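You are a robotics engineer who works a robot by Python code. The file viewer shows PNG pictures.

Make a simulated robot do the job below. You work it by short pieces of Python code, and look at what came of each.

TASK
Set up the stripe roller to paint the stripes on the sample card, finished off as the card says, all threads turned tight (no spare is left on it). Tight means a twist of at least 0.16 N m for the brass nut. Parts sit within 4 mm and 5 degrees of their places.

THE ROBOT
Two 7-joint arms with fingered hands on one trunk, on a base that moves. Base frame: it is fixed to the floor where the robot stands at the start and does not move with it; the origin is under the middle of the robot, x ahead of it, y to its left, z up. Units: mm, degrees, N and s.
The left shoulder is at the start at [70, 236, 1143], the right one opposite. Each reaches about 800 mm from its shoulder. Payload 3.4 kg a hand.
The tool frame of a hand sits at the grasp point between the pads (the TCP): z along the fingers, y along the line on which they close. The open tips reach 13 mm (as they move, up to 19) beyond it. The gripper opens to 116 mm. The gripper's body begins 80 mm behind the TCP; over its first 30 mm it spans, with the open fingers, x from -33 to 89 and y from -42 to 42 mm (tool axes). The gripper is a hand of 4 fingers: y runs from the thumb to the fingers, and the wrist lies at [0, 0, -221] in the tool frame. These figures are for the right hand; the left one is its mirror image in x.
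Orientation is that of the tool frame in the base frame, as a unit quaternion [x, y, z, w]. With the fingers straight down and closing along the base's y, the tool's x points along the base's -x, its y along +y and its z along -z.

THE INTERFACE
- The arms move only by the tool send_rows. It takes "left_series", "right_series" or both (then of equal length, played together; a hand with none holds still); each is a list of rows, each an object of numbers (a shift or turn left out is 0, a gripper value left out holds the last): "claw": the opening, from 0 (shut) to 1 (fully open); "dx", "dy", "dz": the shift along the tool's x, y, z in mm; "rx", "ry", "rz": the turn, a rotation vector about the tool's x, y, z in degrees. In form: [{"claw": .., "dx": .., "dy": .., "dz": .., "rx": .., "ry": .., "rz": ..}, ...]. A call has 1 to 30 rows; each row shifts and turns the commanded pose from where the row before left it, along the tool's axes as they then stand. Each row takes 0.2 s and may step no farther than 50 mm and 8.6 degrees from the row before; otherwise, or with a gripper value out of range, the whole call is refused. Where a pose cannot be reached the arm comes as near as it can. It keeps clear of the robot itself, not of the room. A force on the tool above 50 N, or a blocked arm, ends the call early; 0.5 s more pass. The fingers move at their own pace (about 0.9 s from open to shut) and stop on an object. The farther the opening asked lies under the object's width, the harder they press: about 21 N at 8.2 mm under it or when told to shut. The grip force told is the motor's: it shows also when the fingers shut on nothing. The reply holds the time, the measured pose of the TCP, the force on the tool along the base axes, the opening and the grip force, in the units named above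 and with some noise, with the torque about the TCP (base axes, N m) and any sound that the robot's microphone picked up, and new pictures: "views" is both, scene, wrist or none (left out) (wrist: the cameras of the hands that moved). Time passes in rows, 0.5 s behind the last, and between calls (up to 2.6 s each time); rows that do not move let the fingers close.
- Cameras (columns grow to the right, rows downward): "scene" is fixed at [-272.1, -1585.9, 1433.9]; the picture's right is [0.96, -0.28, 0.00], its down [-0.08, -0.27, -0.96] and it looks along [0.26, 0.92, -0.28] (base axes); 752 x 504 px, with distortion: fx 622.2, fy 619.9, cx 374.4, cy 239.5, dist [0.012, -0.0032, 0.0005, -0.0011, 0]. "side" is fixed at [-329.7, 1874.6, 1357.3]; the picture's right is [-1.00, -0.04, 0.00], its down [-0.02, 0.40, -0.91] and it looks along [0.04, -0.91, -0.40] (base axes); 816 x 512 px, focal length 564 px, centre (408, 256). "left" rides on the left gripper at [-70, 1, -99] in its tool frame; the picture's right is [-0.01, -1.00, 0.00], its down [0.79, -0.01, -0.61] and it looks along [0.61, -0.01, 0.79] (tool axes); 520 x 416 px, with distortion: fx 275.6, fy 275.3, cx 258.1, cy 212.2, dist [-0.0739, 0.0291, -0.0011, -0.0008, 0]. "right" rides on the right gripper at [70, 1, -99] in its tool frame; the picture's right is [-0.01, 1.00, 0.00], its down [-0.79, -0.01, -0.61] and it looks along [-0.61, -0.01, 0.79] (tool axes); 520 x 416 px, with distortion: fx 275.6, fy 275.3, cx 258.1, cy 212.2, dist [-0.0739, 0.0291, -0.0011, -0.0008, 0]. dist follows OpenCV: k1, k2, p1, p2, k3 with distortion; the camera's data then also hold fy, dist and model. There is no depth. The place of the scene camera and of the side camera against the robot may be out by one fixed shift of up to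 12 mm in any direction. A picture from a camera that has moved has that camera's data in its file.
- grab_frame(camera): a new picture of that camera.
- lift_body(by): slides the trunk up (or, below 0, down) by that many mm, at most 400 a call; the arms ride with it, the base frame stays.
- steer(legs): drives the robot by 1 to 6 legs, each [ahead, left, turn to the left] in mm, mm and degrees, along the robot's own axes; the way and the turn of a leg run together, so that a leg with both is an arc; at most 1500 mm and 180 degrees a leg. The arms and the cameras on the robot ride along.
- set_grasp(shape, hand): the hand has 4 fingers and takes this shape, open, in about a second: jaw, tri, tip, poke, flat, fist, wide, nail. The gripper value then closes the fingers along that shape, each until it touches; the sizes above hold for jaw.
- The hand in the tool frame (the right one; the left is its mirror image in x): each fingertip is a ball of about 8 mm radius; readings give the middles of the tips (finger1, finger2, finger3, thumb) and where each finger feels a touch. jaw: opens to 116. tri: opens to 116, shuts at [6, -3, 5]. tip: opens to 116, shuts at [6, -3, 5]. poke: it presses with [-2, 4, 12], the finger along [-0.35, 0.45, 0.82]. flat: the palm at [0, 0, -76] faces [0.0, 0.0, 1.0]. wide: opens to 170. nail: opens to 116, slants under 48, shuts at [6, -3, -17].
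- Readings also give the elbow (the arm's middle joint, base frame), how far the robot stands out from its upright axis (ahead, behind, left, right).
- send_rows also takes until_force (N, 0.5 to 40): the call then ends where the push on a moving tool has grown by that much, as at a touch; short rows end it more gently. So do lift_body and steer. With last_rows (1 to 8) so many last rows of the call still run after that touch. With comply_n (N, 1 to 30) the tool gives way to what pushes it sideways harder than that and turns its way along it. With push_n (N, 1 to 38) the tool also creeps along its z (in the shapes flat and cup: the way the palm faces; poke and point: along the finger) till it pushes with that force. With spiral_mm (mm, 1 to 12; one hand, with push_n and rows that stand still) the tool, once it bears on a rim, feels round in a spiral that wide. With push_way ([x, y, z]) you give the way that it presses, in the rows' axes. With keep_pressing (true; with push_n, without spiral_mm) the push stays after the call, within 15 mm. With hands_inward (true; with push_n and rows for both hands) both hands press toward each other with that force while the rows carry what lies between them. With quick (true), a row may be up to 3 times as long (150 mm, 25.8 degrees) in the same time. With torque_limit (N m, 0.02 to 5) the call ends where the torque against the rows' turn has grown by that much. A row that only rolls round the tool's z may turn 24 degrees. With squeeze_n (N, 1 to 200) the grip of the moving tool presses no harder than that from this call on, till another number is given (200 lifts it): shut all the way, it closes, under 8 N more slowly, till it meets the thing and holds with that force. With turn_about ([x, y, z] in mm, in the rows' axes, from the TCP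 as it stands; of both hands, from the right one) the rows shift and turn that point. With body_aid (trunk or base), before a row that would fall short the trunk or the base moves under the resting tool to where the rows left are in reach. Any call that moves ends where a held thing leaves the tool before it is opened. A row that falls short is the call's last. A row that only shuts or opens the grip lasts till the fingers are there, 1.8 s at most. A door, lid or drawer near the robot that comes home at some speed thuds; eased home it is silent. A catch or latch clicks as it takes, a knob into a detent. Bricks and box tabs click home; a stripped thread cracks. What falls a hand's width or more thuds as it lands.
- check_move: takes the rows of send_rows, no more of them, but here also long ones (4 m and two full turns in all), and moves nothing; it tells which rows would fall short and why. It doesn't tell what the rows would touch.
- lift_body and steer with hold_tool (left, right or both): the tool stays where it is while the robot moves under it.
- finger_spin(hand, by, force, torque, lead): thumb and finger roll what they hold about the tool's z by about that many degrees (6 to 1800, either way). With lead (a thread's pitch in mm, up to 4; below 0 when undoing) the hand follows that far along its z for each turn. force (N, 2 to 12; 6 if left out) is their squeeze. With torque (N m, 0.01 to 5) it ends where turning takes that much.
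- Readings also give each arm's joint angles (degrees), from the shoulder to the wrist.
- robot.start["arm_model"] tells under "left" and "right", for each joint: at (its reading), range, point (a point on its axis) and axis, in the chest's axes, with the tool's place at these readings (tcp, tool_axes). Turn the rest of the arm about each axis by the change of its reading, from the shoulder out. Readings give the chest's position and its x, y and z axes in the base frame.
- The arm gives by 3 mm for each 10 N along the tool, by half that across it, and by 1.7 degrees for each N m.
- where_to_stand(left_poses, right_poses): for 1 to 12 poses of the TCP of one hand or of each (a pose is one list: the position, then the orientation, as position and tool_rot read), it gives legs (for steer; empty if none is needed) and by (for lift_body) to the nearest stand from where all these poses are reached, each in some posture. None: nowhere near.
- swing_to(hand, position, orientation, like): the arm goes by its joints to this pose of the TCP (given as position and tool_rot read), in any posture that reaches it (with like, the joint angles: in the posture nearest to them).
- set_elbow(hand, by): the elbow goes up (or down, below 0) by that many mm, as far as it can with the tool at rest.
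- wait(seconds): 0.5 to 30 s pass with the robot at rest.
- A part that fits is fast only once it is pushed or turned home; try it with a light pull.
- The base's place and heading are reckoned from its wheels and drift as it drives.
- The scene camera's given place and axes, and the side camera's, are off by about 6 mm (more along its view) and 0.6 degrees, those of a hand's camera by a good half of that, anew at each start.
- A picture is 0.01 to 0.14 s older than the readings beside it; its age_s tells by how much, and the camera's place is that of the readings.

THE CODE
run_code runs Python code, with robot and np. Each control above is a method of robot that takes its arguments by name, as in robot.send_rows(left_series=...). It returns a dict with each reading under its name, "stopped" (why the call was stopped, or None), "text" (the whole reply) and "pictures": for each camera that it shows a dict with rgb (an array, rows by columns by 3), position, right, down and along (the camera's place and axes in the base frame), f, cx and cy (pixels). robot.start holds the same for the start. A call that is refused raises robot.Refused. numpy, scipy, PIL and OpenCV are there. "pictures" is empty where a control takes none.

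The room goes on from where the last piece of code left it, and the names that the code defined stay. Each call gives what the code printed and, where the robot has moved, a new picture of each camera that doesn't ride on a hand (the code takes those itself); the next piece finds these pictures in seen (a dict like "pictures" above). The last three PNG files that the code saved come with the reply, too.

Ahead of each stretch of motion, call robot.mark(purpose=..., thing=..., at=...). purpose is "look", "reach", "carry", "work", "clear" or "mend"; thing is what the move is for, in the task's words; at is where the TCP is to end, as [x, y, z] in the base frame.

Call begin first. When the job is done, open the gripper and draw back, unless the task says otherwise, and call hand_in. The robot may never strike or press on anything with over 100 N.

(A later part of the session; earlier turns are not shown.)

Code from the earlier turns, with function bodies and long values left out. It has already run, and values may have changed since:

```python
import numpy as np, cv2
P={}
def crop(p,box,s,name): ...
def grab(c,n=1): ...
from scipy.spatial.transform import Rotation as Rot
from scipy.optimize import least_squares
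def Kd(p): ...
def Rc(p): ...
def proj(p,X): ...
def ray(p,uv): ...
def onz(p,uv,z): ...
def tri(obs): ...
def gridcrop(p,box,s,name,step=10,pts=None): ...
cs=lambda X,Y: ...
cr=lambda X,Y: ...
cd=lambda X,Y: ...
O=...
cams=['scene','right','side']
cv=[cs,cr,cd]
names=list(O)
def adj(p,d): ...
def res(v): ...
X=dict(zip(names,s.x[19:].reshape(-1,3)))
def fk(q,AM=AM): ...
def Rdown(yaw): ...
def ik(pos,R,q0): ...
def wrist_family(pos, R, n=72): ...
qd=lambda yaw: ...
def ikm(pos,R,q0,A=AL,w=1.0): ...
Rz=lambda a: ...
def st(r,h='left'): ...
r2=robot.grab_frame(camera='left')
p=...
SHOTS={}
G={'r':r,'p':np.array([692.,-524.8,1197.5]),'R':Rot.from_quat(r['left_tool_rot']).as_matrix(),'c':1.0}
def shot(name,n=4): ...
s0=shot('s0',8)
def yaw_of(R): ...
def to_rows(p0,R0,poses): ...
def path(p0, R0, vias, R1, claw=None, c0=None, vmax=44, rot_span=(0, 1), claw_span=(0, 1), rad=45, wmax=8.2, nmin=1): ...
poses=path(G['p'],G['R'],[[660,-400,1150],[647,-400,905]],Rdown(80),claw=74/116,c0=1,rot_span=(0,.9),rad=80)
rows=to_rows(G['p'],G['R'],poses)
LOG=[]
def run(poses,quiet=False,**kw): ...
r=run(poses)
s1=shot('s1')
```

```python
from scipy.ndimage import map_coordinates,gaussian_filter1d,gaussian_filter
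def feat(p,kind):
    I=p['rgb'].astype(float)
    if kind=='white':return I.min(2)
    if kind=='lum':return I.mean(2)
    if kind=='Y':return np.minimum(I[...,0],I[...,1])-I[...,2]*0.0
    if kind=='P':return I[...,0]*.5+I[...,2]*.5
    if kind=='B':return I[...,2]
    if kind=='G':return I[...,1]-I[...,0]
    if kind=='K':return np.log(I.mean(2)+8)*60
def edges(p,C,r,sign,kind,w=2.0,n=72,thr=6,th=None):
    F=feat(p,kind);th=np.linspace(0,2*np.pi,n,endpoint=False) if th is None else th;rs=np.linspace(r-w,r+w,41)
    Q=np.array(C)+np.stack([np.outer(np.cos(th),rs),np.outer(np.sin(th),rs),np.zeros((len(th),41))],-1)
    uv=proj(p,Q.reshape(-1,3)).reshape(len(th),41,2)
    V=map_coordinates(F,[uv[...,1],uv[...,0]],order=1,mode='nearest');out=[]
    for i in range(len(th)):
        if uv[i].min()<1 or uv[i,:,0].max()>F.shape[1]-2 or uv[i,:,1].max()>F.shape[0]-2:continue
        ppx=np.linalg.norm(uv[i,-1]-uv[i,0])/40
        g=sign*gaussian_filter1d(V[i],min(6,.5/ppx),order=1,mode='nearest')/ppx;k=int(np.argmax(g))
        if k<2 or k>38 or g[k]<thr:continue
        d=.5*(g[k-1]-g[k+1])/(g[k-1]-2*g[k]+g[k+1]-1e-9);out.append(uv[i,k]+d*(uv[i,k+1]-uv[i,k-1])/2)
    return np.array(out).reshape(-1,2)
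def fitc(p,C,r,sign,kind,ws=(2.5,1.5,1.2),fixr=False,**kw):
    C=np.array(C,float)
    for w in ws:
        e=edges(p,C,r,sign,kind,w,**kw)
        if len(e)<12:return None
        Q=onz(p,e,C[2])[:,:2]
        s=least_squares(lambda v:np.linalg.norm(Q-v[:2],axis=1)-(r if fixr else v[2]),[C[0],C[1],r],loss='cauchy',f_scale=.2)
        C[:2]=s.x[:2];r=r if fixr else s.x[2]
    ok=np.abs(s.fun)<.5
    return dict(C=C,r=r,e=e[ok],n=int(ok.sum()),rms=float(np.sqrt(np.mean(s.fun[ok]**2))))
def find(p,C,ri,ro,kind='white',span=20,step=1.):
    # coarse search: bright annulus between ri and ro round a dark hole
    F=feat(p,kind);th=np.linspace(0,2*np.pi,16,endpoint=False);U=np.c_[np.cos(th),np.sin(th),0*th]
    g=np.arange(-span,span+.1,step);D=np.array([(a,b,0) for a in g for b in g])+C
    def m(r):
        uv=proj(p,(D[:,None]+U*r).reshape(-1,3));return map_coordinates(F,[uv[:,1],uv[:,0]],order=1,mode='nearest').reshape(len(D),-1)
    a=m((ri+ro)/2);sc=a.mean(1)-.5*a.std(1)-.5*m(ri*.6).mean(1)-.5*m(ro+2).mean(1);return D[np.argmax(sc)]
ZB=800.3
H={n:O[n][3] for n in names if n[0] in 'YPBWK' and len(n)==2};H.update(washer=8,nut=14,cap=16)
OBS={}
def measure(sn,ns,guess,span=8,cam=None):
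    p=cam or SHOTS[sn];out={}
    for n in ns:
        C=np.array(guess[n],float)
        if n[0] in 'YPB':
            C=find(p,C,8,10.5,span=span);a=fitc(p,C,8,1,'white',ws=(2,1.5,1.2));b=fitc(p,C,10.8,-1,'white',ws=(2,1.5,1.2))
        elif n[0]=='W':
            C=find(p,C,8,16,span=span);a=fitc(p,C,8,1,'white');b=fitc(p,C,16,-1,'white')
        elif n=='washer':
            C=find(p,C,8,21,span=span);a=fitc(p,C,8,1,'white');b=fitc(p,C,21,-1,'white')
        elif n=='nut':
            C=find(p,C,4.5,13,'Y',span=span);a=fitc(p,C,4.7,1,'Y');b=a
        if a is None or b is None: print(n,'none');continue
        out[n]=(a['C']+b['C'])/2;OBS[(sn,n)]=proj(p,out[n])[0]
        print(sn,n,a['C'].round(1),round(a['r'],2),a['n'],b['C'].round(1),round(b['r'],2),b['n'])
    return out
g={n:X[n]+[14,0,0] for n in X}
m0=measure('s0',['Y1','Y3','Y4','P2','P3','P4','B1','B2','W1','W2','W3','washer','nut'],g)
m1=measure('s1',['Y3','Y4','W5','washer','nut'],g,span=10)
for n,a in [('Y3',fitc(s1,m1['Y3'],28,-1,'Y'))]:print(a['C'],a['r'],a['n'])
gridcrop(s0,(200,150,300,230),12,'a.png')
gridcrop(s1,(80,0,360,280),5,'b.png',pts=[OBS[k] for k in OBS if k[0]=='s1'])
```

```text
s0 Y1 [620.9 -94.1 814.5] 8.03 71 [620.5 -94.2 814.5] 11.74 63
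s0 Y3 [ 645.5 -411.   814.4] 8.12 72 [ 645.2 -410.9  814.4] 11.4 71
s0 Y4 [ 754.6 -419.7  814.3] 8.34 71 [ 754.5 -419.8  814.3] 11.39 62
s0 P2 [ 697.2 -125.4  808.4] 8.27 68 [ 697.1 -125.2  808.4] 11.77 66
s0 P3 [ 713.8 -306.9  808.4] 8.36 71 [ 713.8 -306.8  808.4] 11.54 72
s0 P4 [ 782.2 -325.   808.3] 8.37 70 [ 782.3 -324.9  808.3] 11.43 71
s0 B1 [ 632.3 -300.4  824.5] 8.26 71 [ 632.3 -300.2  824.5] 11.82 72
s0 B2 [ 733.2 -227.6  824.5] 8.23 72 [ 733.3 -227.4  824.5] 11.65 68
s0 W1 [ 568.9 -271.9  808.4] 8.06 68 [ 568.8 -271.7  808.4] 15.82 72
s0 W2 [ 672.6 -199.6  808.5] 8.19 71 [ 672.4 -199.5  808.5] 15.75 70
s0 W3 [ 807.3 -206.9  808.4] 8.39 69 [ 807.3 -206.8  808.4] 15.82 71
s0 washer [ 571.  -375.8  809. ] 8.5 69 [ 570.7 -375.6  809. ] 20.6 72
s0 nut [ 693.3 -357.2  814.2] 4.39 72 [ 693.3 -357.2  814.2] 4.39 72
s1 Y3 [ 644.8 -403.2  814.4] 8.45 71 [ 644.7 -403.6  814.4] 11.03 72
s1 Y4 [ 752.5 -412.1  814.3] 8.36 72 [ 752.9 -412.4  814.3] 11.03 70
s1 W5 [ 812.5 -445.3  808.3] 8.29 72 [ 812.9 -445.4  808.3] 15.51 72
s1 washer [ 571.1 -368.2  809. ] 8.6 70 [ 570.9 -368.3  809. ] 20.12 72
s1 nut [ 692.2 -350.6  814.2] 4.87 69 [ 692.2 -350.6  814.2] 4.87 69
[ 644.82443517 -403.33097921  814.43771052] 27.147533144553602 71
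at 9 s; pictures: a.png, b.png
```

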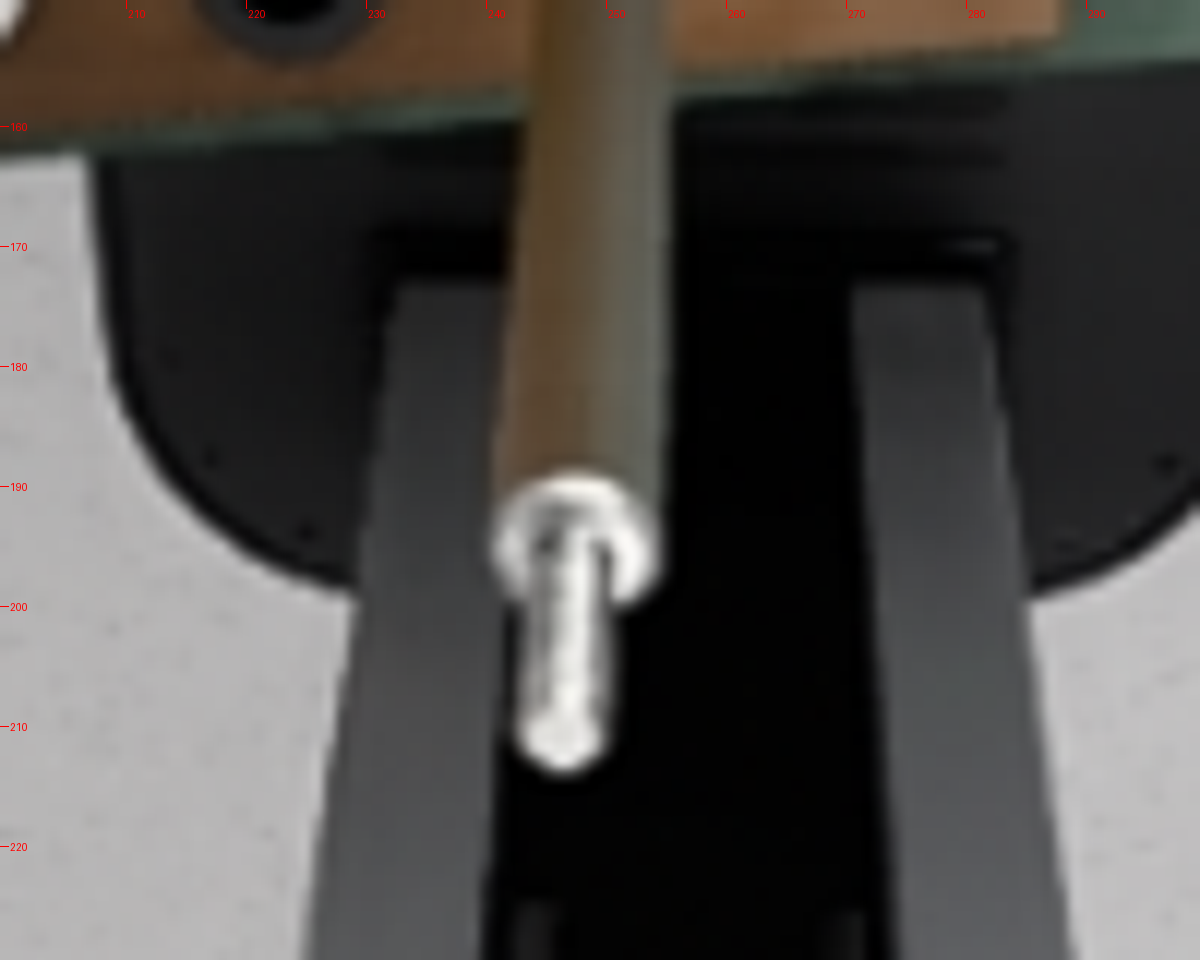

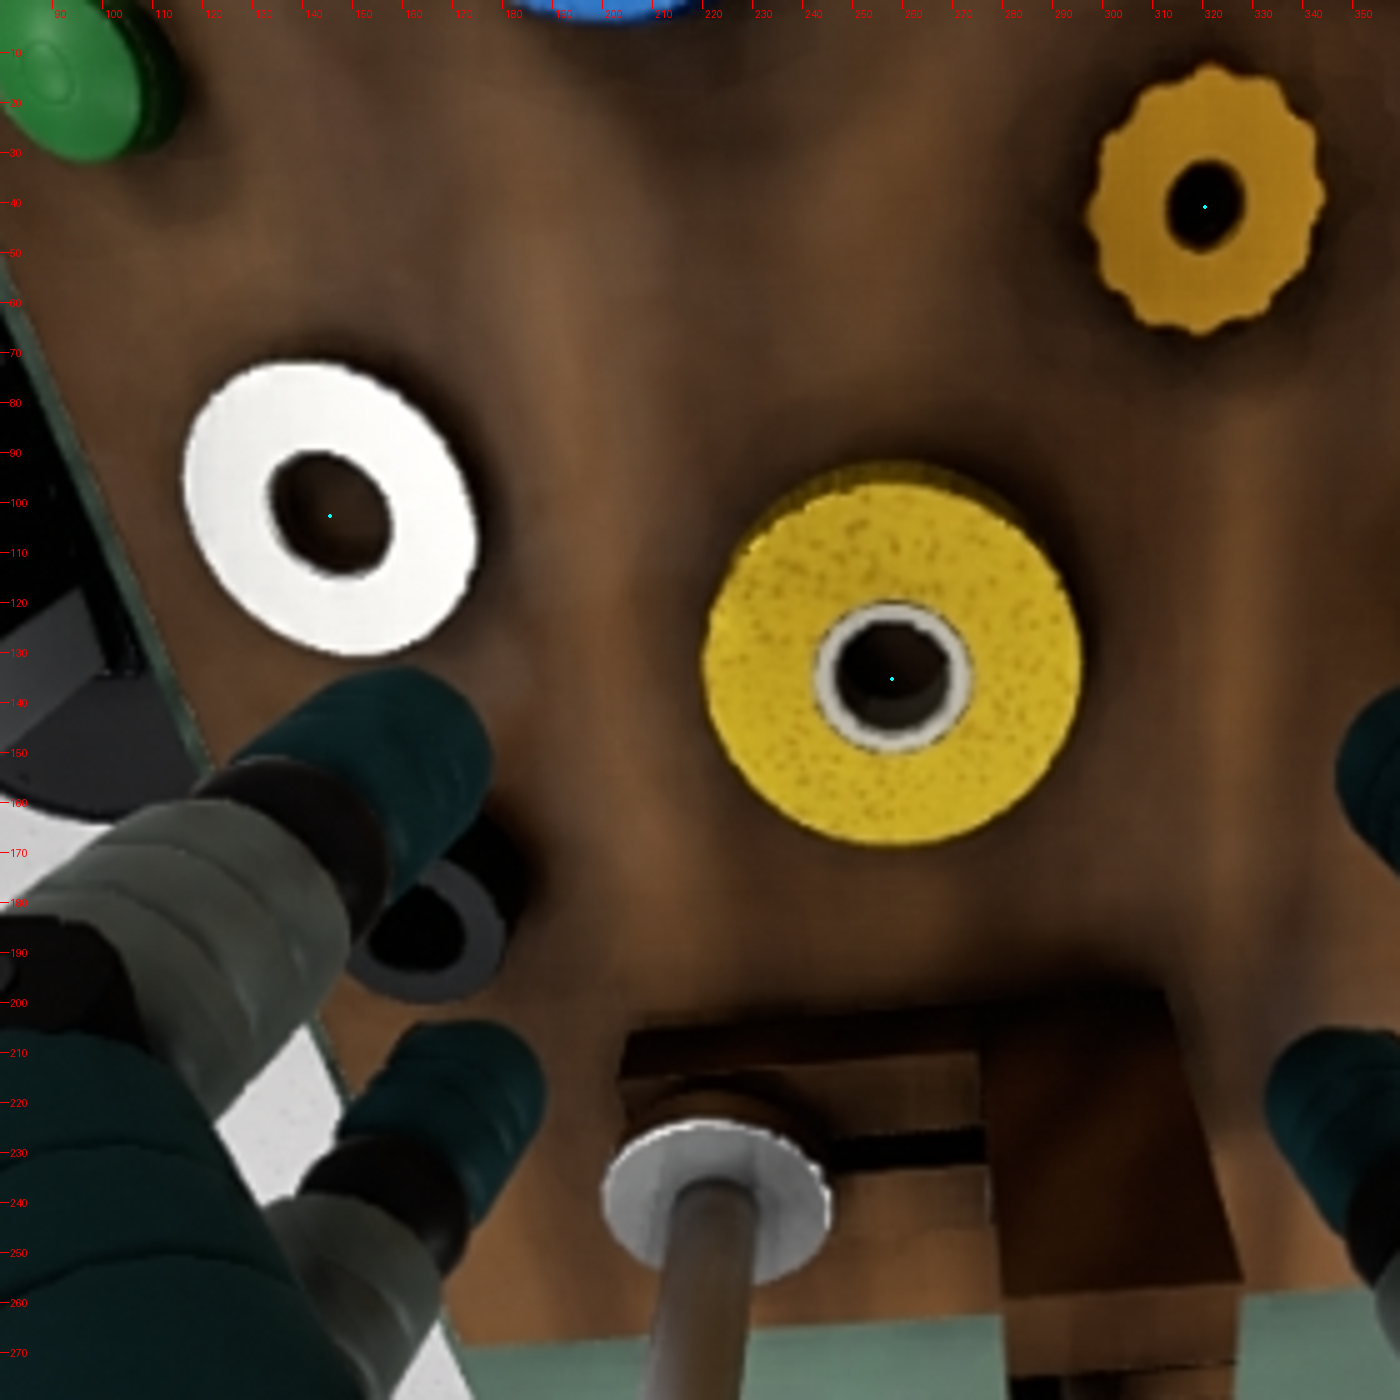

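```python
Rm=np.array([[-0.0105,-1,-0.0025],[0.794,-0.0065,-0.608],[0.608,-0.0085,0.794]]);U_,_,V_=np.linalg.svd(Rm);Rm=U_@V_
tm=np.array([-70,1,-99.])
def toolcam(d=np.zeros(6)):
    p={k:s0[k] for k in('f','fy','cx','cy','dist')};R=Rot.from_rotvec(np.radians(d[3:])).as_matrix()
    p['position']=tm+d[:3];p['right'],p['down'],p['along']=Rm@R.T;return p
def tipedges(p):
    I=p['rgb'].astype(float);F=(I[...,1]-I[...,0])/(I.sum(2)+30)*600;tc=toolcam();out=[]
    for T in p['tips']:
        c=proj(tc,T)[0];up=proj(tc,T+[0,-np.sign(T[1])*1.5,10])[0]-c;a0=np.arctan2(up[1],up[0]);rp=8*275/np.linalg.norm(T-tm);E=[]
        for a in a0+np.radians(np.linspace(-75,75,21)):
            rs=np.linspace(rp-7,rp+10,69);uv=c+np.outer(rs,[np.cos(a),np.sin(a)])
            V=map_coordinates(I[...,0],[uv[:,1],uv[:,0]],order=1);g=gaussian_filter1d(V,2,order=1);k=np.argmax(g)
            if 1<k<67 and g[k]>1.5:E.append(uv[k])
        out.append((T,np.array(E)))
    return out
TE=tipedges(s0)+tipedges(s1)
gridcrop(s1,(120,120,400,250),5,'a.png',pts=np.vstack([e for T,e in TE[4:] if len(e)]))
def tipres(d,rb):
    tc=toolcam(d);r=[]
    for T,E in TE:
        if len(E)<8:continue
        v=ray(tc,E);w=T-tc['position'];r+=list(np.linalg.norm(np.cross(v,w),axis=1)-rb)
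    return np.array(r)
s=least_squares(lambda v:np.r_[tipres(v[:6],v[6])/.6,v[:3]/3,v[3:6]/.4],np.r_[np.zeros(6),8],loss='soft_l1');print(s.x.round(2),np.std(tipres(s.x[:6],s.x[6])))
def camof(p,d,e=np.zeros(6)):
    # corrected camera: d is the mount error in tool axes, e the shot's pose error
    Rt=Rc(p).T@Rm;q=dict(p);tc=toolcam(d);Re=Rot.from_rotvec(np.radians(e[3:])).as_matrix()
    tp=p['position']-Rt@tm+e[:3];Rt=Re@Rt
    q['position']=tp+Rt@tc['position'];q['right'],q['down'],q['along']=Rc(tc)@Rt.T;return q
OBS[('s0','shoulder')]=np.array([200+577/12-.5,150+545/12-.5]);OBS[('s0','tip')]=np.array([200+563/12-.5,150+735/12-.5])
f0=fitc(s0,X['flange']+[13,-5,0],20,-1,'white',ws=(4,2,1.5));f1=fitc(s1,X['flange']+[12,3,0],20,-1,'white',ws=(4,2,1.5));print(f0['C'],f0['r'],f0['n'],f1['C'],f1['r'],f1['n'])
OBS[('s0','flange')]=proj(s0,f0['C'])[0];OBS[('s1','flange')]=proj(s1,f1['C'])[0]
def BA(verbose=True):
    sh=sorted({k[0] for k in OBS});ns=len(sh);I=names.index
    def res(v):
        d=v[:6];rb=v[6];zb=v[7];dr=v[8:11];E=v[11:11+6*ns].reshape(-1,6);dc=v[11+6*ns:29+6*ns].reshape(3,6);Xs=v[29+6*ns:].reshape(-1,3)
        r=[tipres(d,rb)/1.5,d[:3]/3,d[3:]/.4,dr/[10,10,.6],(E/[.7,.7,.7,.1,.1,.1]).ravel()]
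        for j,sn in enumerate(sh):
            ks=[k for k in OBS if k[0]==sn];r.append(((proj(camof(SHOTS[sn],d,E[j]),Xs[[I(k[1]) for k in ks]])-[OBS[k] for k in ks])/.25).ravel())
        Xo=(Xs-[240,-440,0])@Rz(dr[2]).T+[240+dr[0],-440+dr[1],0]
        for j,(c,f) in enumerate(zip(cams,cv)):
            ii=[i for i,n in enumerate(names) if O[n][j] and n not in('hend','bend')]
            r.append(((proj(adj(P[c],dc[j]),Xo[ii])-[f(*O[names[i]][j]) for i in ii])/.4).ravel())
            r+=[dc[j,:3]/(3 if c=='right' else 8),dc[j,3:]/(.4 if c=='right' else .6)]
        r.append([(Xs[i,2]-zb-O[n][3])/.2 for i,n in enumerate(names) if O[n][3] is not None])
        r.append((Xs[I('tip'),:2]-Xs[I('shoulder'),:2])/.2);r.append((Xs[I('flange'),:2]-Xs[I('shoulder'),:2])/1.)
        r.append((Xo[[I('hend'),I('bend')]]-[X['hend'],X['bend']]).ravel()/5)
        return np.concatenate(r)
    s=least_squares(res,np.r_[np.zeros(6),8,800,0,0,0,np.zeros(6*ns+18),np.array([X[n]+[12,0,0] for n in names]).ravel()],loss='soft_l1',max_nfev=25)
    v=s.x;sd=np.sqrt(np.diag(np.linalg.pinv(s.jac.T@s.jac)))
    print('mount',v[:6].round(2),sd[:6].round(2),'rb',v[6].round(2),'zb',v[7].round(1),sd[7].round(1),'drift',v[8:11].round(1),'cost',s.cost.round(1));print(dict(zip(sh,v[11:11+6*ns].reshape(-1,6).round(2))))
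    return v[:6],v[7],dict(zip(names,v[29+6*ns:].reshape(-1,3))),v[8:11],v[11+6*ns:29+6*ns].reshape(3,6)
DM,ZB,XP,DR,DC=BA()
for n in names:print(n,XP[n].round(1))
```

```text
[-2.9   1.17 -1.22 -0.16  1.95  0.07  8.28] 0.6216644886701398
[ 599.01283517 -497.43227985  827.72382692] 20.34744588836516 51 [ 598.75754581 -488.85021307  827.72382692] 20.31703123306262 62
mount [ 0.15  1.1  -2.18 -0.07  0.42  0.2 ] [0.65 0.53 0.86 0.16 0.3  0.19] rb 8.57 zb 800.4 1.5 drift [-2.2 -0.3  0.1] cost 61.5
{'s0': array([ 0.57,  0.7 ,  0.04,  0.03, -0.25, -0.09]), 's1': array([ 0.92, -0.25,  0.59, -0.01, -0.26,  0.05])}
Y1 [620.6 -86.5 814.4]
Y2 [ 797.5 -135.3  814.4]
Y3 [ 644.  -406.3  814.3]
Y4 [ 754.  -415.7  814.3]
P1 [ 606.6 -190.5  808.4]
P2 [ 697.6 -118.4  808.4]
P3 [ 713.6 -301.9  808.4]
P4 [ 782.4 -320.7  808.4]
B1 [ 631.3 -294.7  824.4]
B2 [ 733.6 -221.9  824.4]
W1 [ 567.5 -265.4  808.3]
W2 [ 672.5 -193.2  808.4]
W3 [ 808.1 -201.6  808.4]
W4 [ 836.3 -343.   808.4]
W5 [ 815.3 -449.8  808.3]
K1 [ 558.6 -432.5  818.3]
K2 [ 800.2 -248.2  818.4]
K3 [ 846.9 -246.9  818.4]
K4 [ 823.1 -396.2  818.4]
washer [ 569.  -370.3  808.7]
nut [ 692.4 -352.7  814.3]
cap [ 559.1 -315.   815.4]
shoulder [ 598.3 -494.5 1049.6]
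tip [ 598.3 -494.4 1078. ]
flange [ 596.9 -493.7  827.7]
c1 [ 517.8 -551.3  800.3]
c2 [554.4 -38.8 800.3]
c3 [880.6 -60.  800.3]
c4 [ 841.5 -578.5  800.3]
hend [ 826.2 -511.4  941.2]
bend [ 661.6 -499.   940.7]
at 9 s; pictures: a.png
```

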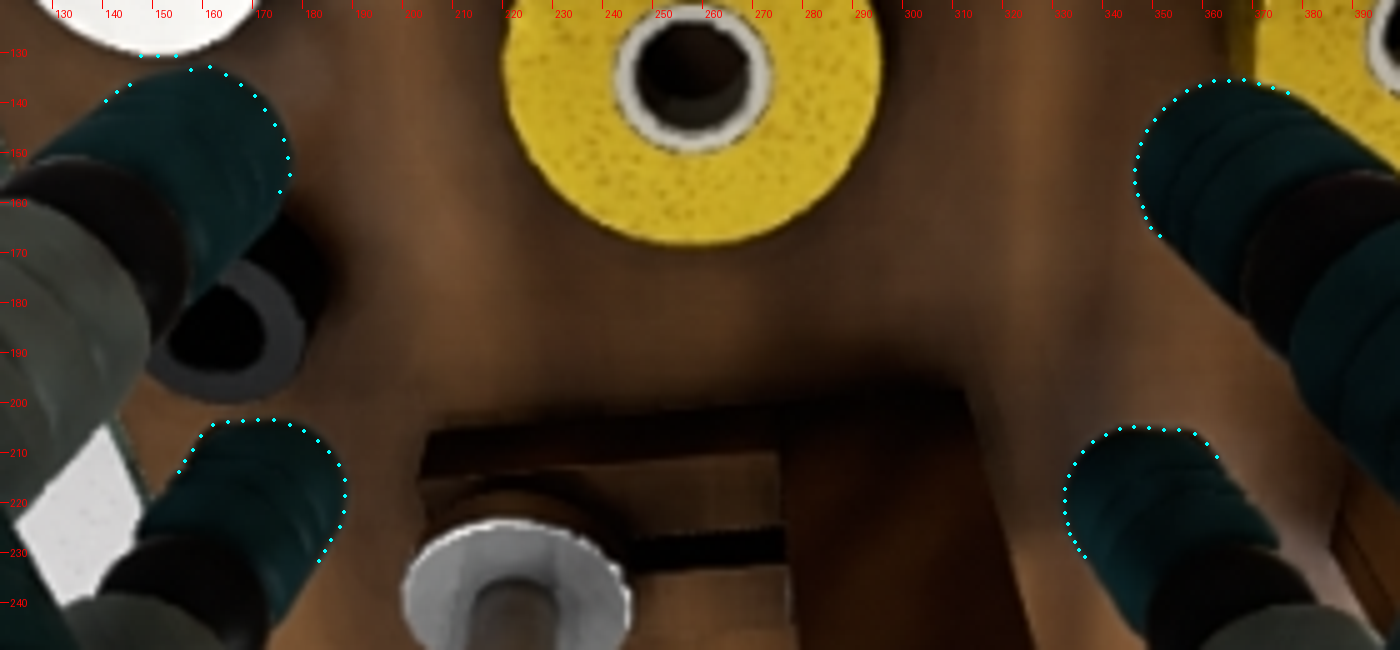

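```python
def sync(r):
    G['p']=np.array(r['left_position'],float)
robot.mark(purpose='reach',thing='yellow foam ring',at=[644,-406,814])
r=robot.set_grasp(shape='tip',hand='left');G['r']=r;G['c']=1;st(r);print(r['left_fingertips'])
poses=path(G['p'],G['R'],[[644.5,-406.5,860],[644.5,-406.5,822]],Rdown(80),claw=62/116,c0=1,claw_span=(0,.6),vmax=20,rad=20)
r=run(poses);print(r['left_fingertips'])
s2=shot('s2');print(s2['cR'].T@(s2['position']-s2['tp']))
c2=camof(s2,DM);m=measure('s2',['Y3'],XP,span=6,cam=c2)
gridcrop(c2,(0,0,520,416),3,'a.png',step=20,pts=proj(c2,[XP[n] for n in names]))
```

```text
t 9.5 stop None pos [ 645.4 -398.9  907.2] rpy [ 0.1 -0.1 79.9] F [0.0, -0.2, -0.5] T [-0.03, -0.02, 0.0] open 115.9 grip 0.0
[[-18.7, 65.2, 4.6], [19.3, 64.7, 4.5], [18.4, -66.1, 4.9], [-19.0, -66.2, 5.0]]
t 11.6 stop None pos [ 640.6 -405.7  825.2] rpy [ 1.1 -0.3 80.2] F [-0.8, 0.8, 10.8] T [0.34, 0.45, 0.04] open 62.0 grip 0.0
   err [-3.9  0.8  3.2] elbow [607.2, -137.2, 1185.9] q [103.6, 33.4, -122.4, 115.3, -88.9, 63.4, 78.3]
[[-19.2, 42.4, 4.8], [18.5, 38.5, 4.4], [18.8, -39.0, 4.7], [-19.1, -38.4, 5.2]]
[-69.44438801  -1.66642532 -99.6       ]
Y3 none
at 12 s; pictures: scene, side, a.png
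```

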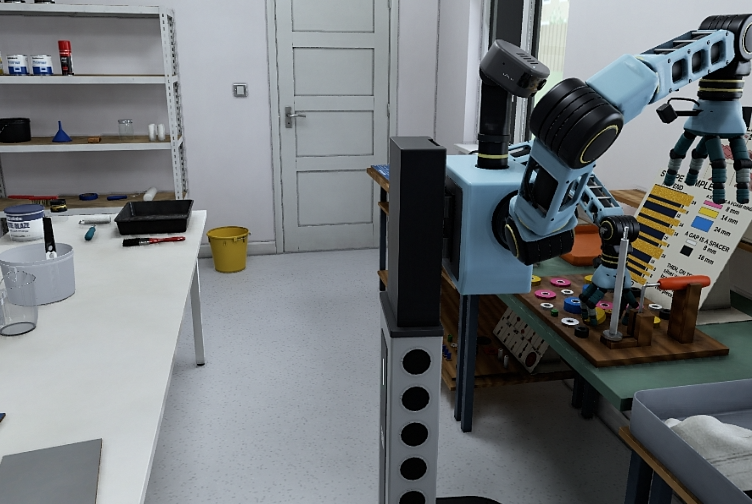

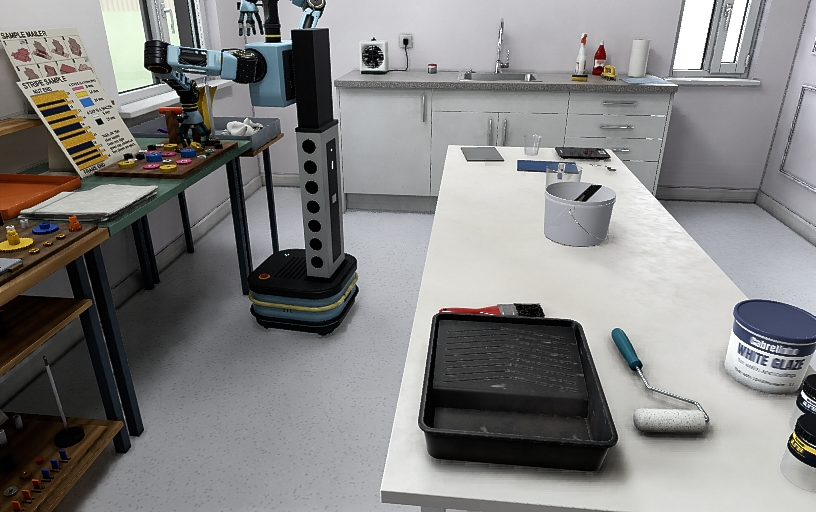

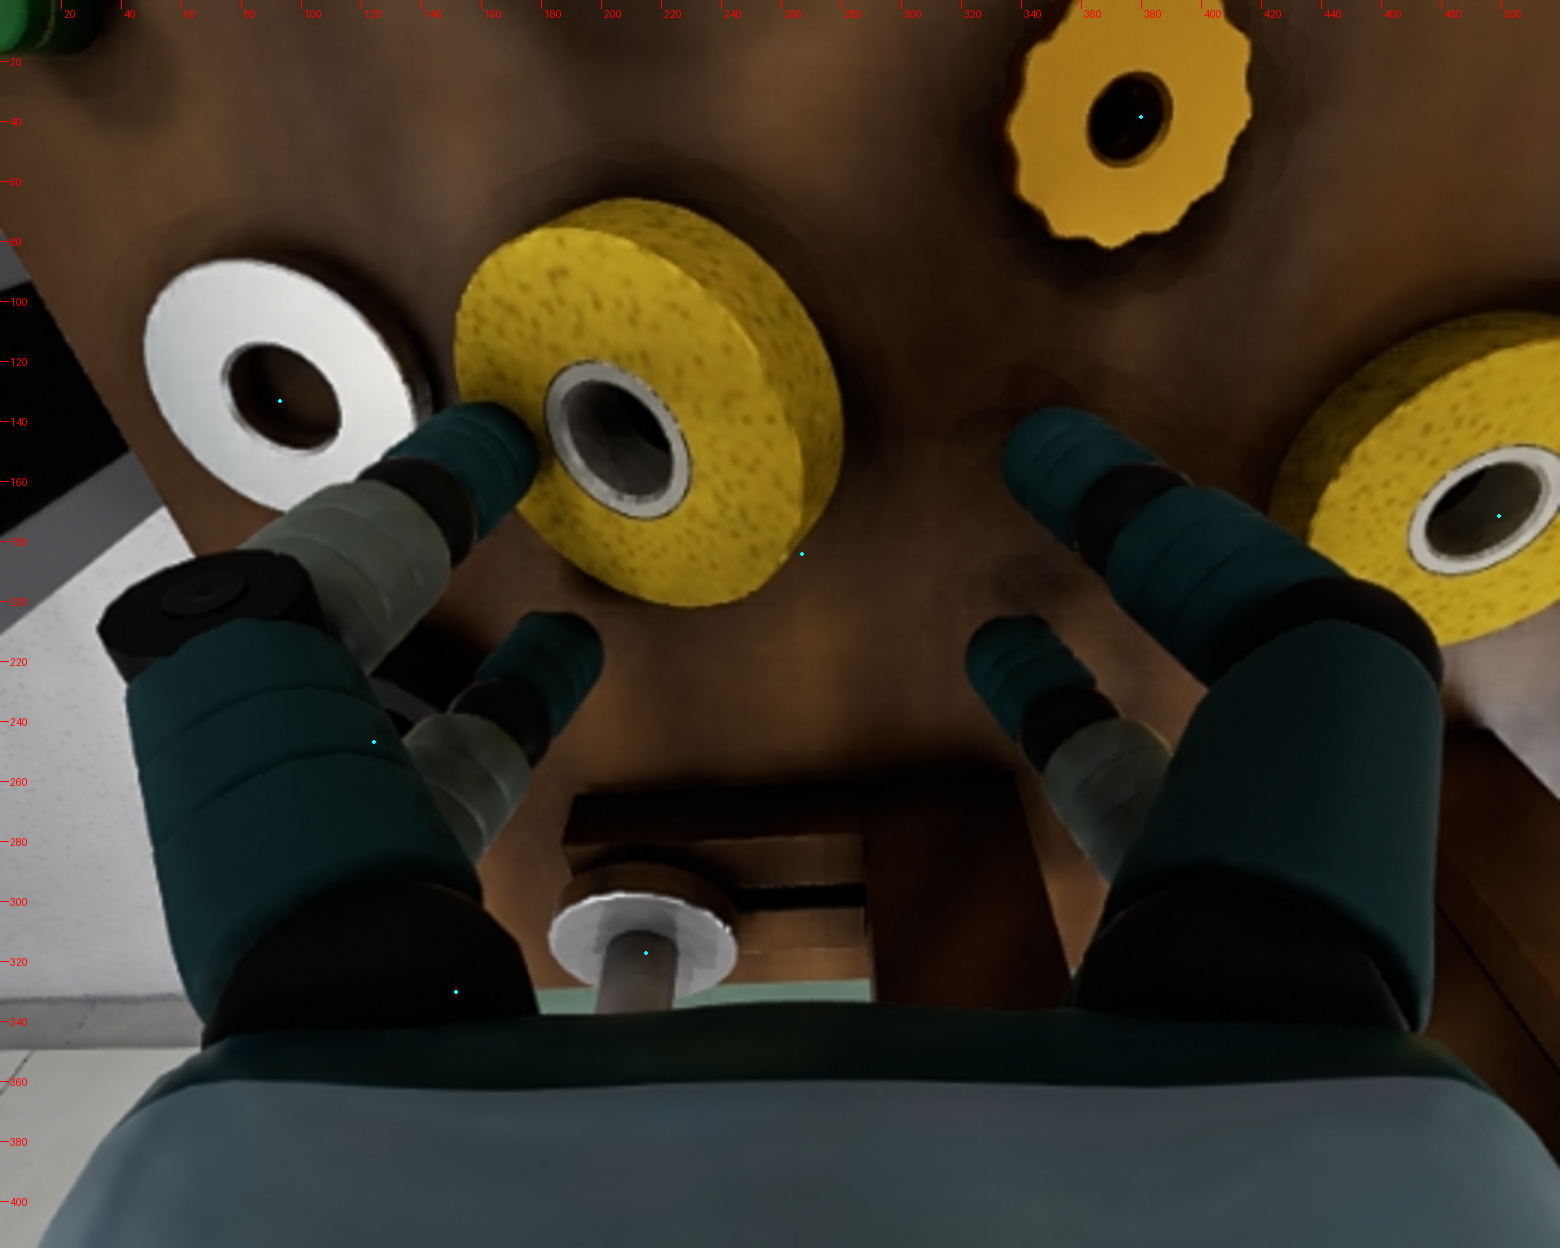

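```python
print(G['r']['text'])
y=onz(c2,(206,147),814.3)[0];print(y)
robot.mark(purpose='mend',thing='yellow foam ring',at=[640,-402,846])
poses=[(np.array([643.5,-406.3,830]),G['R'],None),(np.array([642,-404.5,840]),G['R'],None),(np.array([638,-401,846]),G['R'],None)]
r=run(poses)
s3=shot('s3');print(s3['cR'].T@(s3['position']-s3['tp']))
c3=camof(s3,DM);g=dict(XP);g['Y3']=y;m=measure('s3',['Y3','Y4','washer','nut'],g,span=6,cam=c3);OBS.pop(('s3','Y3'))
gridcrop(c3,(0,0,520,416),3,'a.png',step=20,pts=proj(c3,[XP[n] for n in names]))
```

```text
clock: 11.6
left_position: [640.6, -405.7, 825.2]
left_tool_rot: [-0.644, 0.765, 0.009, -0.004]
left_wrist_force: [-0.8, 0.8, 10.8]
left_ft_torque: [0.34, 0.45, 0.04]
left_opening: 62.0
left_grasp_force: 0.0
left_shape: tip
left_fingertips: [[-19.2, 42.4, 4.8], [18.5, 38.5, 4.4], [18.8, -39.0, 4.7], [-19.1, -38.4, 5.2]]
left_touch: [[-22.7, 44.6, 12.5], -, -, -]
left_joint angles: [103.6, 33.4, -122.4, 115.3, -88.9, 63.4, 78.3]
left_elbow: [607.2, -137.2, 1185.9]
right_position: [482.4, -808.6, 1235.6]
right_tool_rot: [0.087, 0.996, 0.001, -0.001]
right_wrist_force: [0.6, -0.7, 0.9]
right_ft_torque: [0.0, -0.02, 0.0]
right_opening: 115.6
right_grasp_force: 0.1
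right_shape: jaw
right_fingertips: [[19.2, 67.0, 4.5], [-18.9, 66.0, 4.4], [-19.0, -66.8, 4.9], [18.6, -66.4, 4.9]]
right_joint angles: [17.2, 136.0, 18.6, 105.1, -33.9, 107.2, 114.9]
right_elbow: [204.3, -863.5, 1345.9]
left joints allow a turn about the tool's z of: [250.0, -90.0]
trunk travel left (down, up): [-650.0, 290.0]
robot x, y, heading: [243.4, -444.7, -10.0]
stands out: [455.0, 263.0, 437.0, 497.0]
chest position: [242.2, -446.4, 1142.3]
chest axes: [[0.9847, -0.1742, -0.0007], [0.1742, 0.9847, 0.0011], [0.0005, -0.0012, 1.0]]
[ 620.3912701  -383.30013879  814.3       ]
t 13.1 stop None pos [ 637.7 -400.4  846.2] rpy [-0.   0.2 80.3] F [-0.7, -0.6, 0.4] T [0.03, 0.01, 0.0] open 61.2 grip 0.1
   err [-0.3  0.6  0.2] elbow [603.5, -126.6, 1200.9] q [107.3, 35.9, -122.3, 119.4, -88.0, 64.1, 79.4]
[-69.14347798   0.61599733 -99.2       ]
s3 Y3 [ 614.4 -388.   814.3] 7.87 18 [ 615.  -387.3  814.3] 9.92 21
s3 Y4 [ 751.5 -416.   814.3] 8.31 72 [ 752.1 -416.4  814.3] 11.17 71
s3 washer [ 569.6 -371.5  808.7] 8.51 63 [ 569.2 -371.8  808.7] 20.4 53
s3 nut [ 691.4 -354.3  814.3] 5.02 68 [ 691.4 -354.3  814.3] 5.02 68
at 13 s; pictures: scene, side, a.png
```

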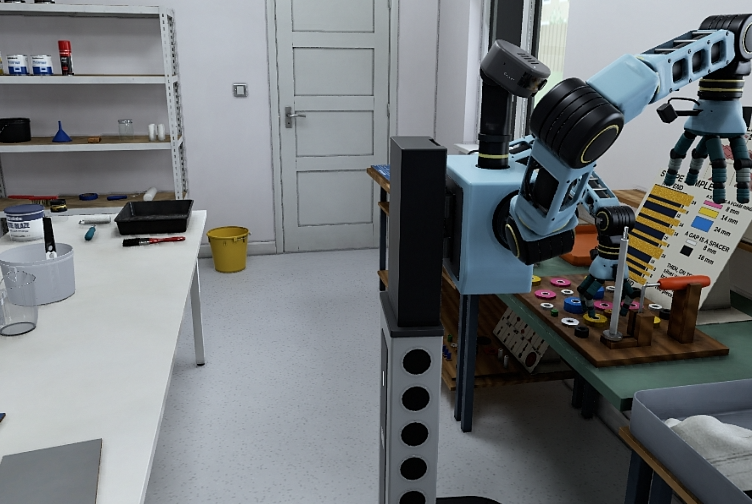

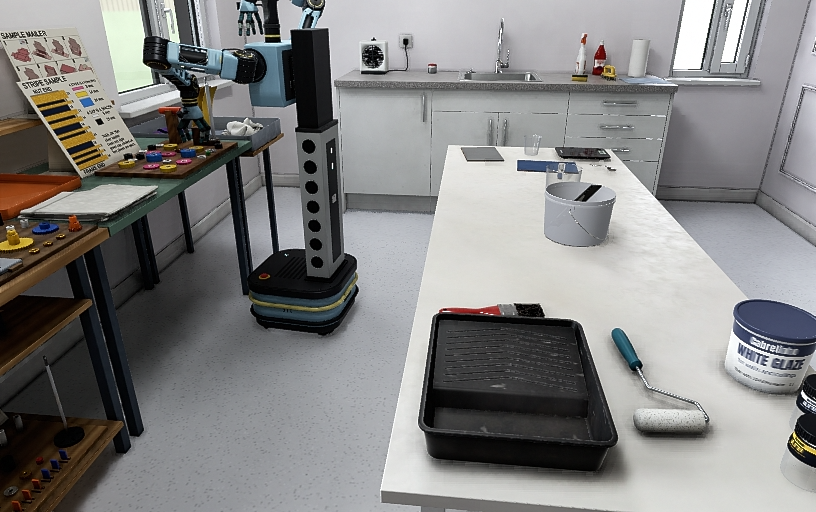

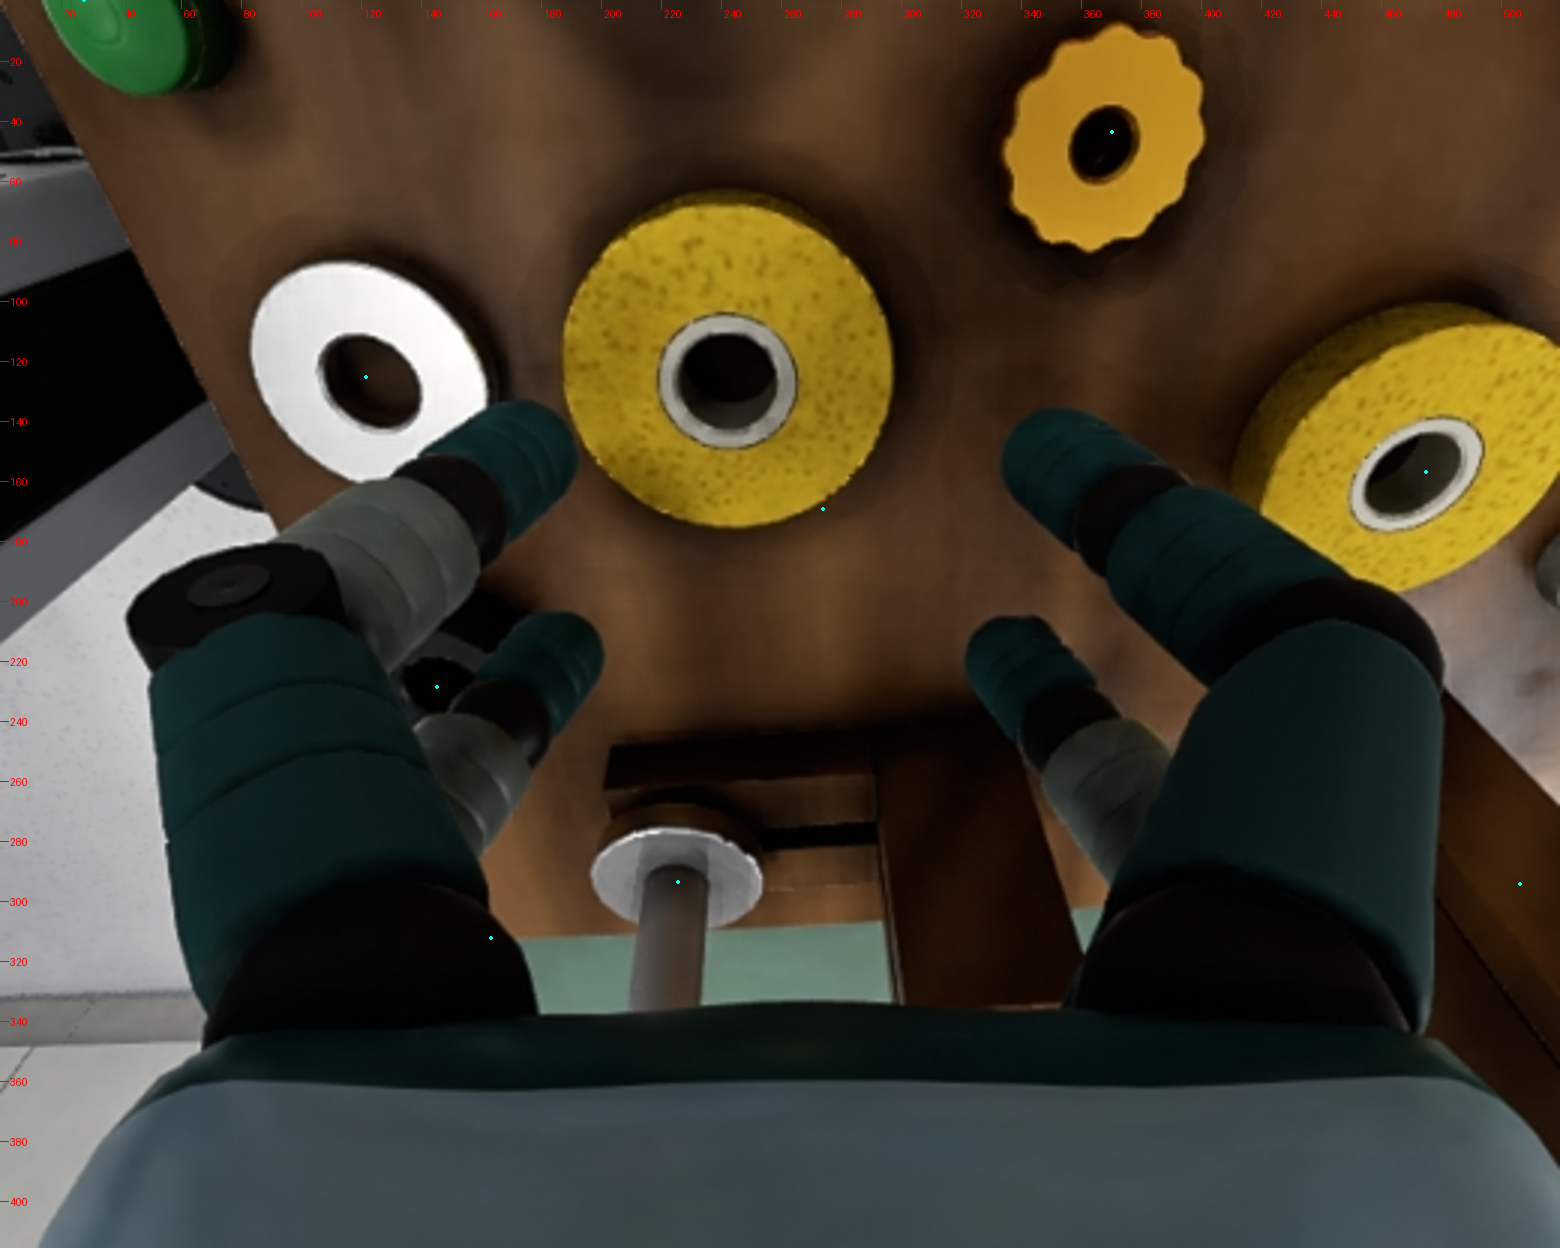

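```python
g['Y3']=onz(c3,(242,126),814.3)[0];m=measure('s3',['Y3'],g,span=3,cam=c3);uvY3=OBS.pop(('s3','Y3'))
f3=fitc(c3,XP['flange'],20,-1,'white',ws=(3,2,1.5));print(f3['C'],f3['r'],f3['n']);OBS[('s3','flange')]=proj(c3,f3['C'])[0]
OBS.pop(('s3','washer'))
X0keep=dict(X)
DM,ZB,XP,DR,DC=BA()
for n in ['Y4','nut','washer','shoulder','tip','flange']:print(n,XP[n].round(1))
c3=camof(s3,DM);XP['Y3']=onz(c3,uvY3,ZB+14)[0];print('Y3',XP['Y3'])
m=measure('s3',['washer'],XP,span=3,cam=c3);OBS.pop(('s3','washer'))
RAD={n:{'Y':27.4,'P':27.4,'B':27.4,'W':15.7,'K':15.7}[n[0]] for n in H if len(n)==2};RAD.update(washer=20.4,nut=14.5,cap=9.5)
ON=set(RAD)
def segd(Q,a,b):
    a,b=np.array(a,float),np.array(b,float);t=np.clip((Q-a)@(b-a)/((b-a)@(b-a)),0,1);return np.linalg.norm(Q-a-t[:,None]*(b-a),axis=1)
def clear(n,yaw,op,off=0.,C=None):
    # clearance of the tips from other parts, and of the hand from the roller and its stand
    R=Rdown(yaw);C=XP[n] if C is None else C;tp=np.array([C[0],C[1],ZB+13.5])-R@[off,0,0];y=op/2+8
    tips=tp+np.array([[a,b,5] for a in(-19,19) for b in(-y,y)])@R.T
    ct=min((np.linalg.norm(tips[:,:2]-XP[m][:2],axis=1).min()-RAD[m]-9,m) for m in ON if m!=n)
    kn=30+op*.27
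    B=[(a,b*y,5,9) for a in(-19,19) for b in(-1,1)]+[(a,b*kn,-42,14) for a in(-19,19) for b in(-1,1)]+[(a,b,z,8) for a in(-26,0,26) for b in(-35,0,35) for z in(-84,-100)]+[(a,b,z,8) for a in(-24,0,24) for b in(-26,0,26) for z in (-120,-140)]+[(0,0,z,34) for z in(-150,-180)]+[(0,0,-221,52),(-74,0,-102,20)]
    B=np.array(B,float);Q=tp+B[:,:3]@R.T;ax=XP['shoulder']
    d={'axle':segd(Q,[ax[0],ax[1],830],[ax[0],ax[1],1078])-7,'handle':segd(Q,[700,-502,941],[815,-510.5,941])-16,'wire':segd(Q,[661,-499,830],[661,-499,941])-4,'post1':segd(Q,[661,-499,800],[661,-499,860])-28,'post2':segd(Q,[778,-507.5,800],[778,-507.5,925])-29,'foot':segd(Q,[598,-494,806],[650,-498,806])-27}
    cb=min(((v-B[:,3]).min(),k) for k,v in d.items())
    return (round(ct[0],1),ct[1]),(round(cb[0],1),cb[1])
for yaw in range(0,140,10):print(yaw,clear('Y3',yaw,58))
```

```text
s3 Y3 [ 631.5 -380.2  814.3] 8.33 69 [ 631.5 -380.5  814.3] 11.2 72
[ 596.60250798 -494.12045539  827.68975412] 20.70722407752512 58
mount [-0.06  1.34 -2.9   0.02  0.38  0.18] [0.58 0.52 0.8  0.15 0.26 0.19] rb 8.41 zb 800.3 1.2 drift [-2.6 -0.4  0.1] cost 56.2
{'s0': array([ 0.62,  0.79,  0.  ,  0.07, -0.19, -0.1 ]), 's1': array([ 1.12, -0.69,  0.17, -0.02, -0.04,  0.01]), 's3': array([ 0.45,  1.33,  0.8 ,  0.01, -0.06,  0.01])}
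Y4 [ 753.9 -415.8  814.2]
nut [ 692.4 -352.8  814.5]
washer [ 569.  -370.5  808.8]
shoulder [ 598.1 -494.5 1049.6]
tip [ 598.1 -494.4 1078.1]
flange [ 596.7 -493.9  827.9]
Y3 [ 631.45852228 -380.24989997  814.3133844 ]
s3 washer [ 569.3 -371.4  808.8] 8.54 61 [ 568.9 -371.7  808.8] 20.46 53
0 ((np.float64(15.6), 'B1'), (np.float64(31.8), 'post1'))
10 ((np.float64(11.1), 'B1'), (np.float64(35.1), 'post1'))
20 ((np.float64(7.6), 'washer'), (np.float64(34.3), 'post1'))
30 ((np.float64(1.0), 'washer'), (np.float64(31.5), 'post1'))
40 ((np.float64(-4.4), 'washer'), (np.float64(31.1), 'post1'))
50 ((np.float64(-7.4), 'washer'), (np.float64(33.2), 'post1'))
60 ((np.float64(-7.1), 'washer'), (np.float64(37.5), 'post1'))
70 ((np.float64(-3.4), 'washer'), (np.float64(43.6), 'post1'))
80 ((np.float64(2.3), 'washer'), (np.float64(50.9), 'post1'))
90 ((np.float64(-2.3), 'washer'), (np.float64(58.9), 'foot'))
100 ((np.float64(-6.5), 'washer'), (np.float64(52.7), 'foot'))
110 ((np.float64(-7.7), 'washer'), (np.float64(47.5), 'foot'))
120 ((np.float64(-5.3), 'washer'), (np.float64(43.5), 'foot'))
130 ((np.float64(-0.4), 'washer'), (np.float64(40.6), 'foot'))
at 13 s; pictures: none, as the robot has not moved
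```

```python
robot.mark(purpose='reach',thing='yellow foam ring',at=[631.5,-380.3,814])
r=run(path(G['p'],G['R'],[[631.5,-380.3,836]],Rdown(18),claw=58/116))
s4=shot('s4');c4=camof(s4,DM);m=measure('s4',['Y3','B1','washer'],XP,span=5,cam=c4)
for k in [k for k in OBS if k[0]=='s4']:OBS.pop(k)
def tcp_of(p):
    Rt=Rc(p).T@Rm;return p['position']-Rt@tm,Rt
print(tcp_of(s4)[0],yaw_of(tcp_of(s4)[1]))
gridcrop(c4,(0,0,520,416),2,'a.png',step=20,pts=proj(c4,[XP[n] for n in names]))
d=m['Y3'][:2]-G['p'][:2];print(d)
if np.linalg.norm(d)<3:
    poses=[(np.array([*m['Y3'][:2],z]),G['R'],None) for z in(831,826,822,819,816.5,814.5,812.5,811)]
    r=run(poses,until_force=2.5);print(r['text'][:900])
```

```text
t 15.6 stop None pos [ 629.2 -379.4  837.4] rpy [ 0.2  0.1 18.3] F [0.3, -0.2, 0.5] T [0.02, 0.01, -0.01] open 57.4 grip 0.1
   err [-2.3  0.9  1.4] elbow [594.9, -106.3, 1191.1] q [107.1, 39.8, -124.1, 122.5, -90.8, 63.9, 17.3]
s4 Y3 [ 631.9 -379.1  814.3] 8.41 68 [ 631.5 -379.3  814.3] 11.32 72
s4 B1 [ 631.6 -295.9  824.3] 8.36 72 [ 631.2 -295.5  824.3] 11.4 72
s4 washer [ 569.4 -370.5  808.8] 8.41 72 [ 568.8 -370.5  808.8] 20.57 58
[ 631.00736146 -379.25136256  837.74363756] 18.217789380173045
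[0.18853462 1.10097921]
t 18.0 stop stopped in row 8 (left hand): the force on the tool changed by as much as was asked; the commanded pose now lies on the row's line, as far along as the tool got pos [ 629.8 -379.4  812.4] rpy [ 0.2  0.1 18.4] F [0.7, -0.2, 2.1] T [-0.03, -0.02, 0.0] open 57.1 grip 0.0
   err [-1.9 -0.2  1.4] elbow [600.0, -113.1, 1183.6] q [104.1, 38.8, -125.5, 121.0, -94.1, 61.8, 18.2]
clock: 18.0
left_position: [629.8, -379.4, 812.4]
left_tool_rot: [-0.16, 0.987, 0.002, -0.001]
left_wrist_force: [0.7, -0.2, 2.1]
left_ft_torque: [-0.03, -0.02, 0.0]
left_opening: 57.1
left_grasp_force: 0.0
left_shape: tip
left_fingertips: [[-19.2, 36.7, 4.6], [18.5, 36.7, 5.3], [18.7, -37.2, 4.1], [-18.7, -37.1, 4.0]]
left_touch: [-, [16.7, 40.4, 13.2], [18.5, -39.8, 13.7], -]
left_joint angles: [104.1, 38.8, -125.5, 121.0, -94.1, 61.8, 18.2]
left_elbow: [600.0, -113.1, 1183.6]
right_position: [482.8, -807.4, 1235.6]
right_tool_rot: [0.087, 0.996, 0.001, -0.001]
right_wrist_force: [0.0, 0.2, 0.8]
right_ft_torque: [0.03, 0.01, 0.01]
right_opening: 115.6
right_grasp_force: 0.0
right_shape: jaw
right_fingertips: [[19.2, 67.0, 4.5], [-18.9, 66.0, 4.4], [-19.0, -66.8, 4.9], [18.6, -66.4, 4.9]]
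right_joint angles: [17.2, 136.1, 18.7, 104.9, -33.9, 107.3, 114.8]
right_elbow: [202.6, -862.1, 13
at 18 s; pictures: scene, side, a.png
```

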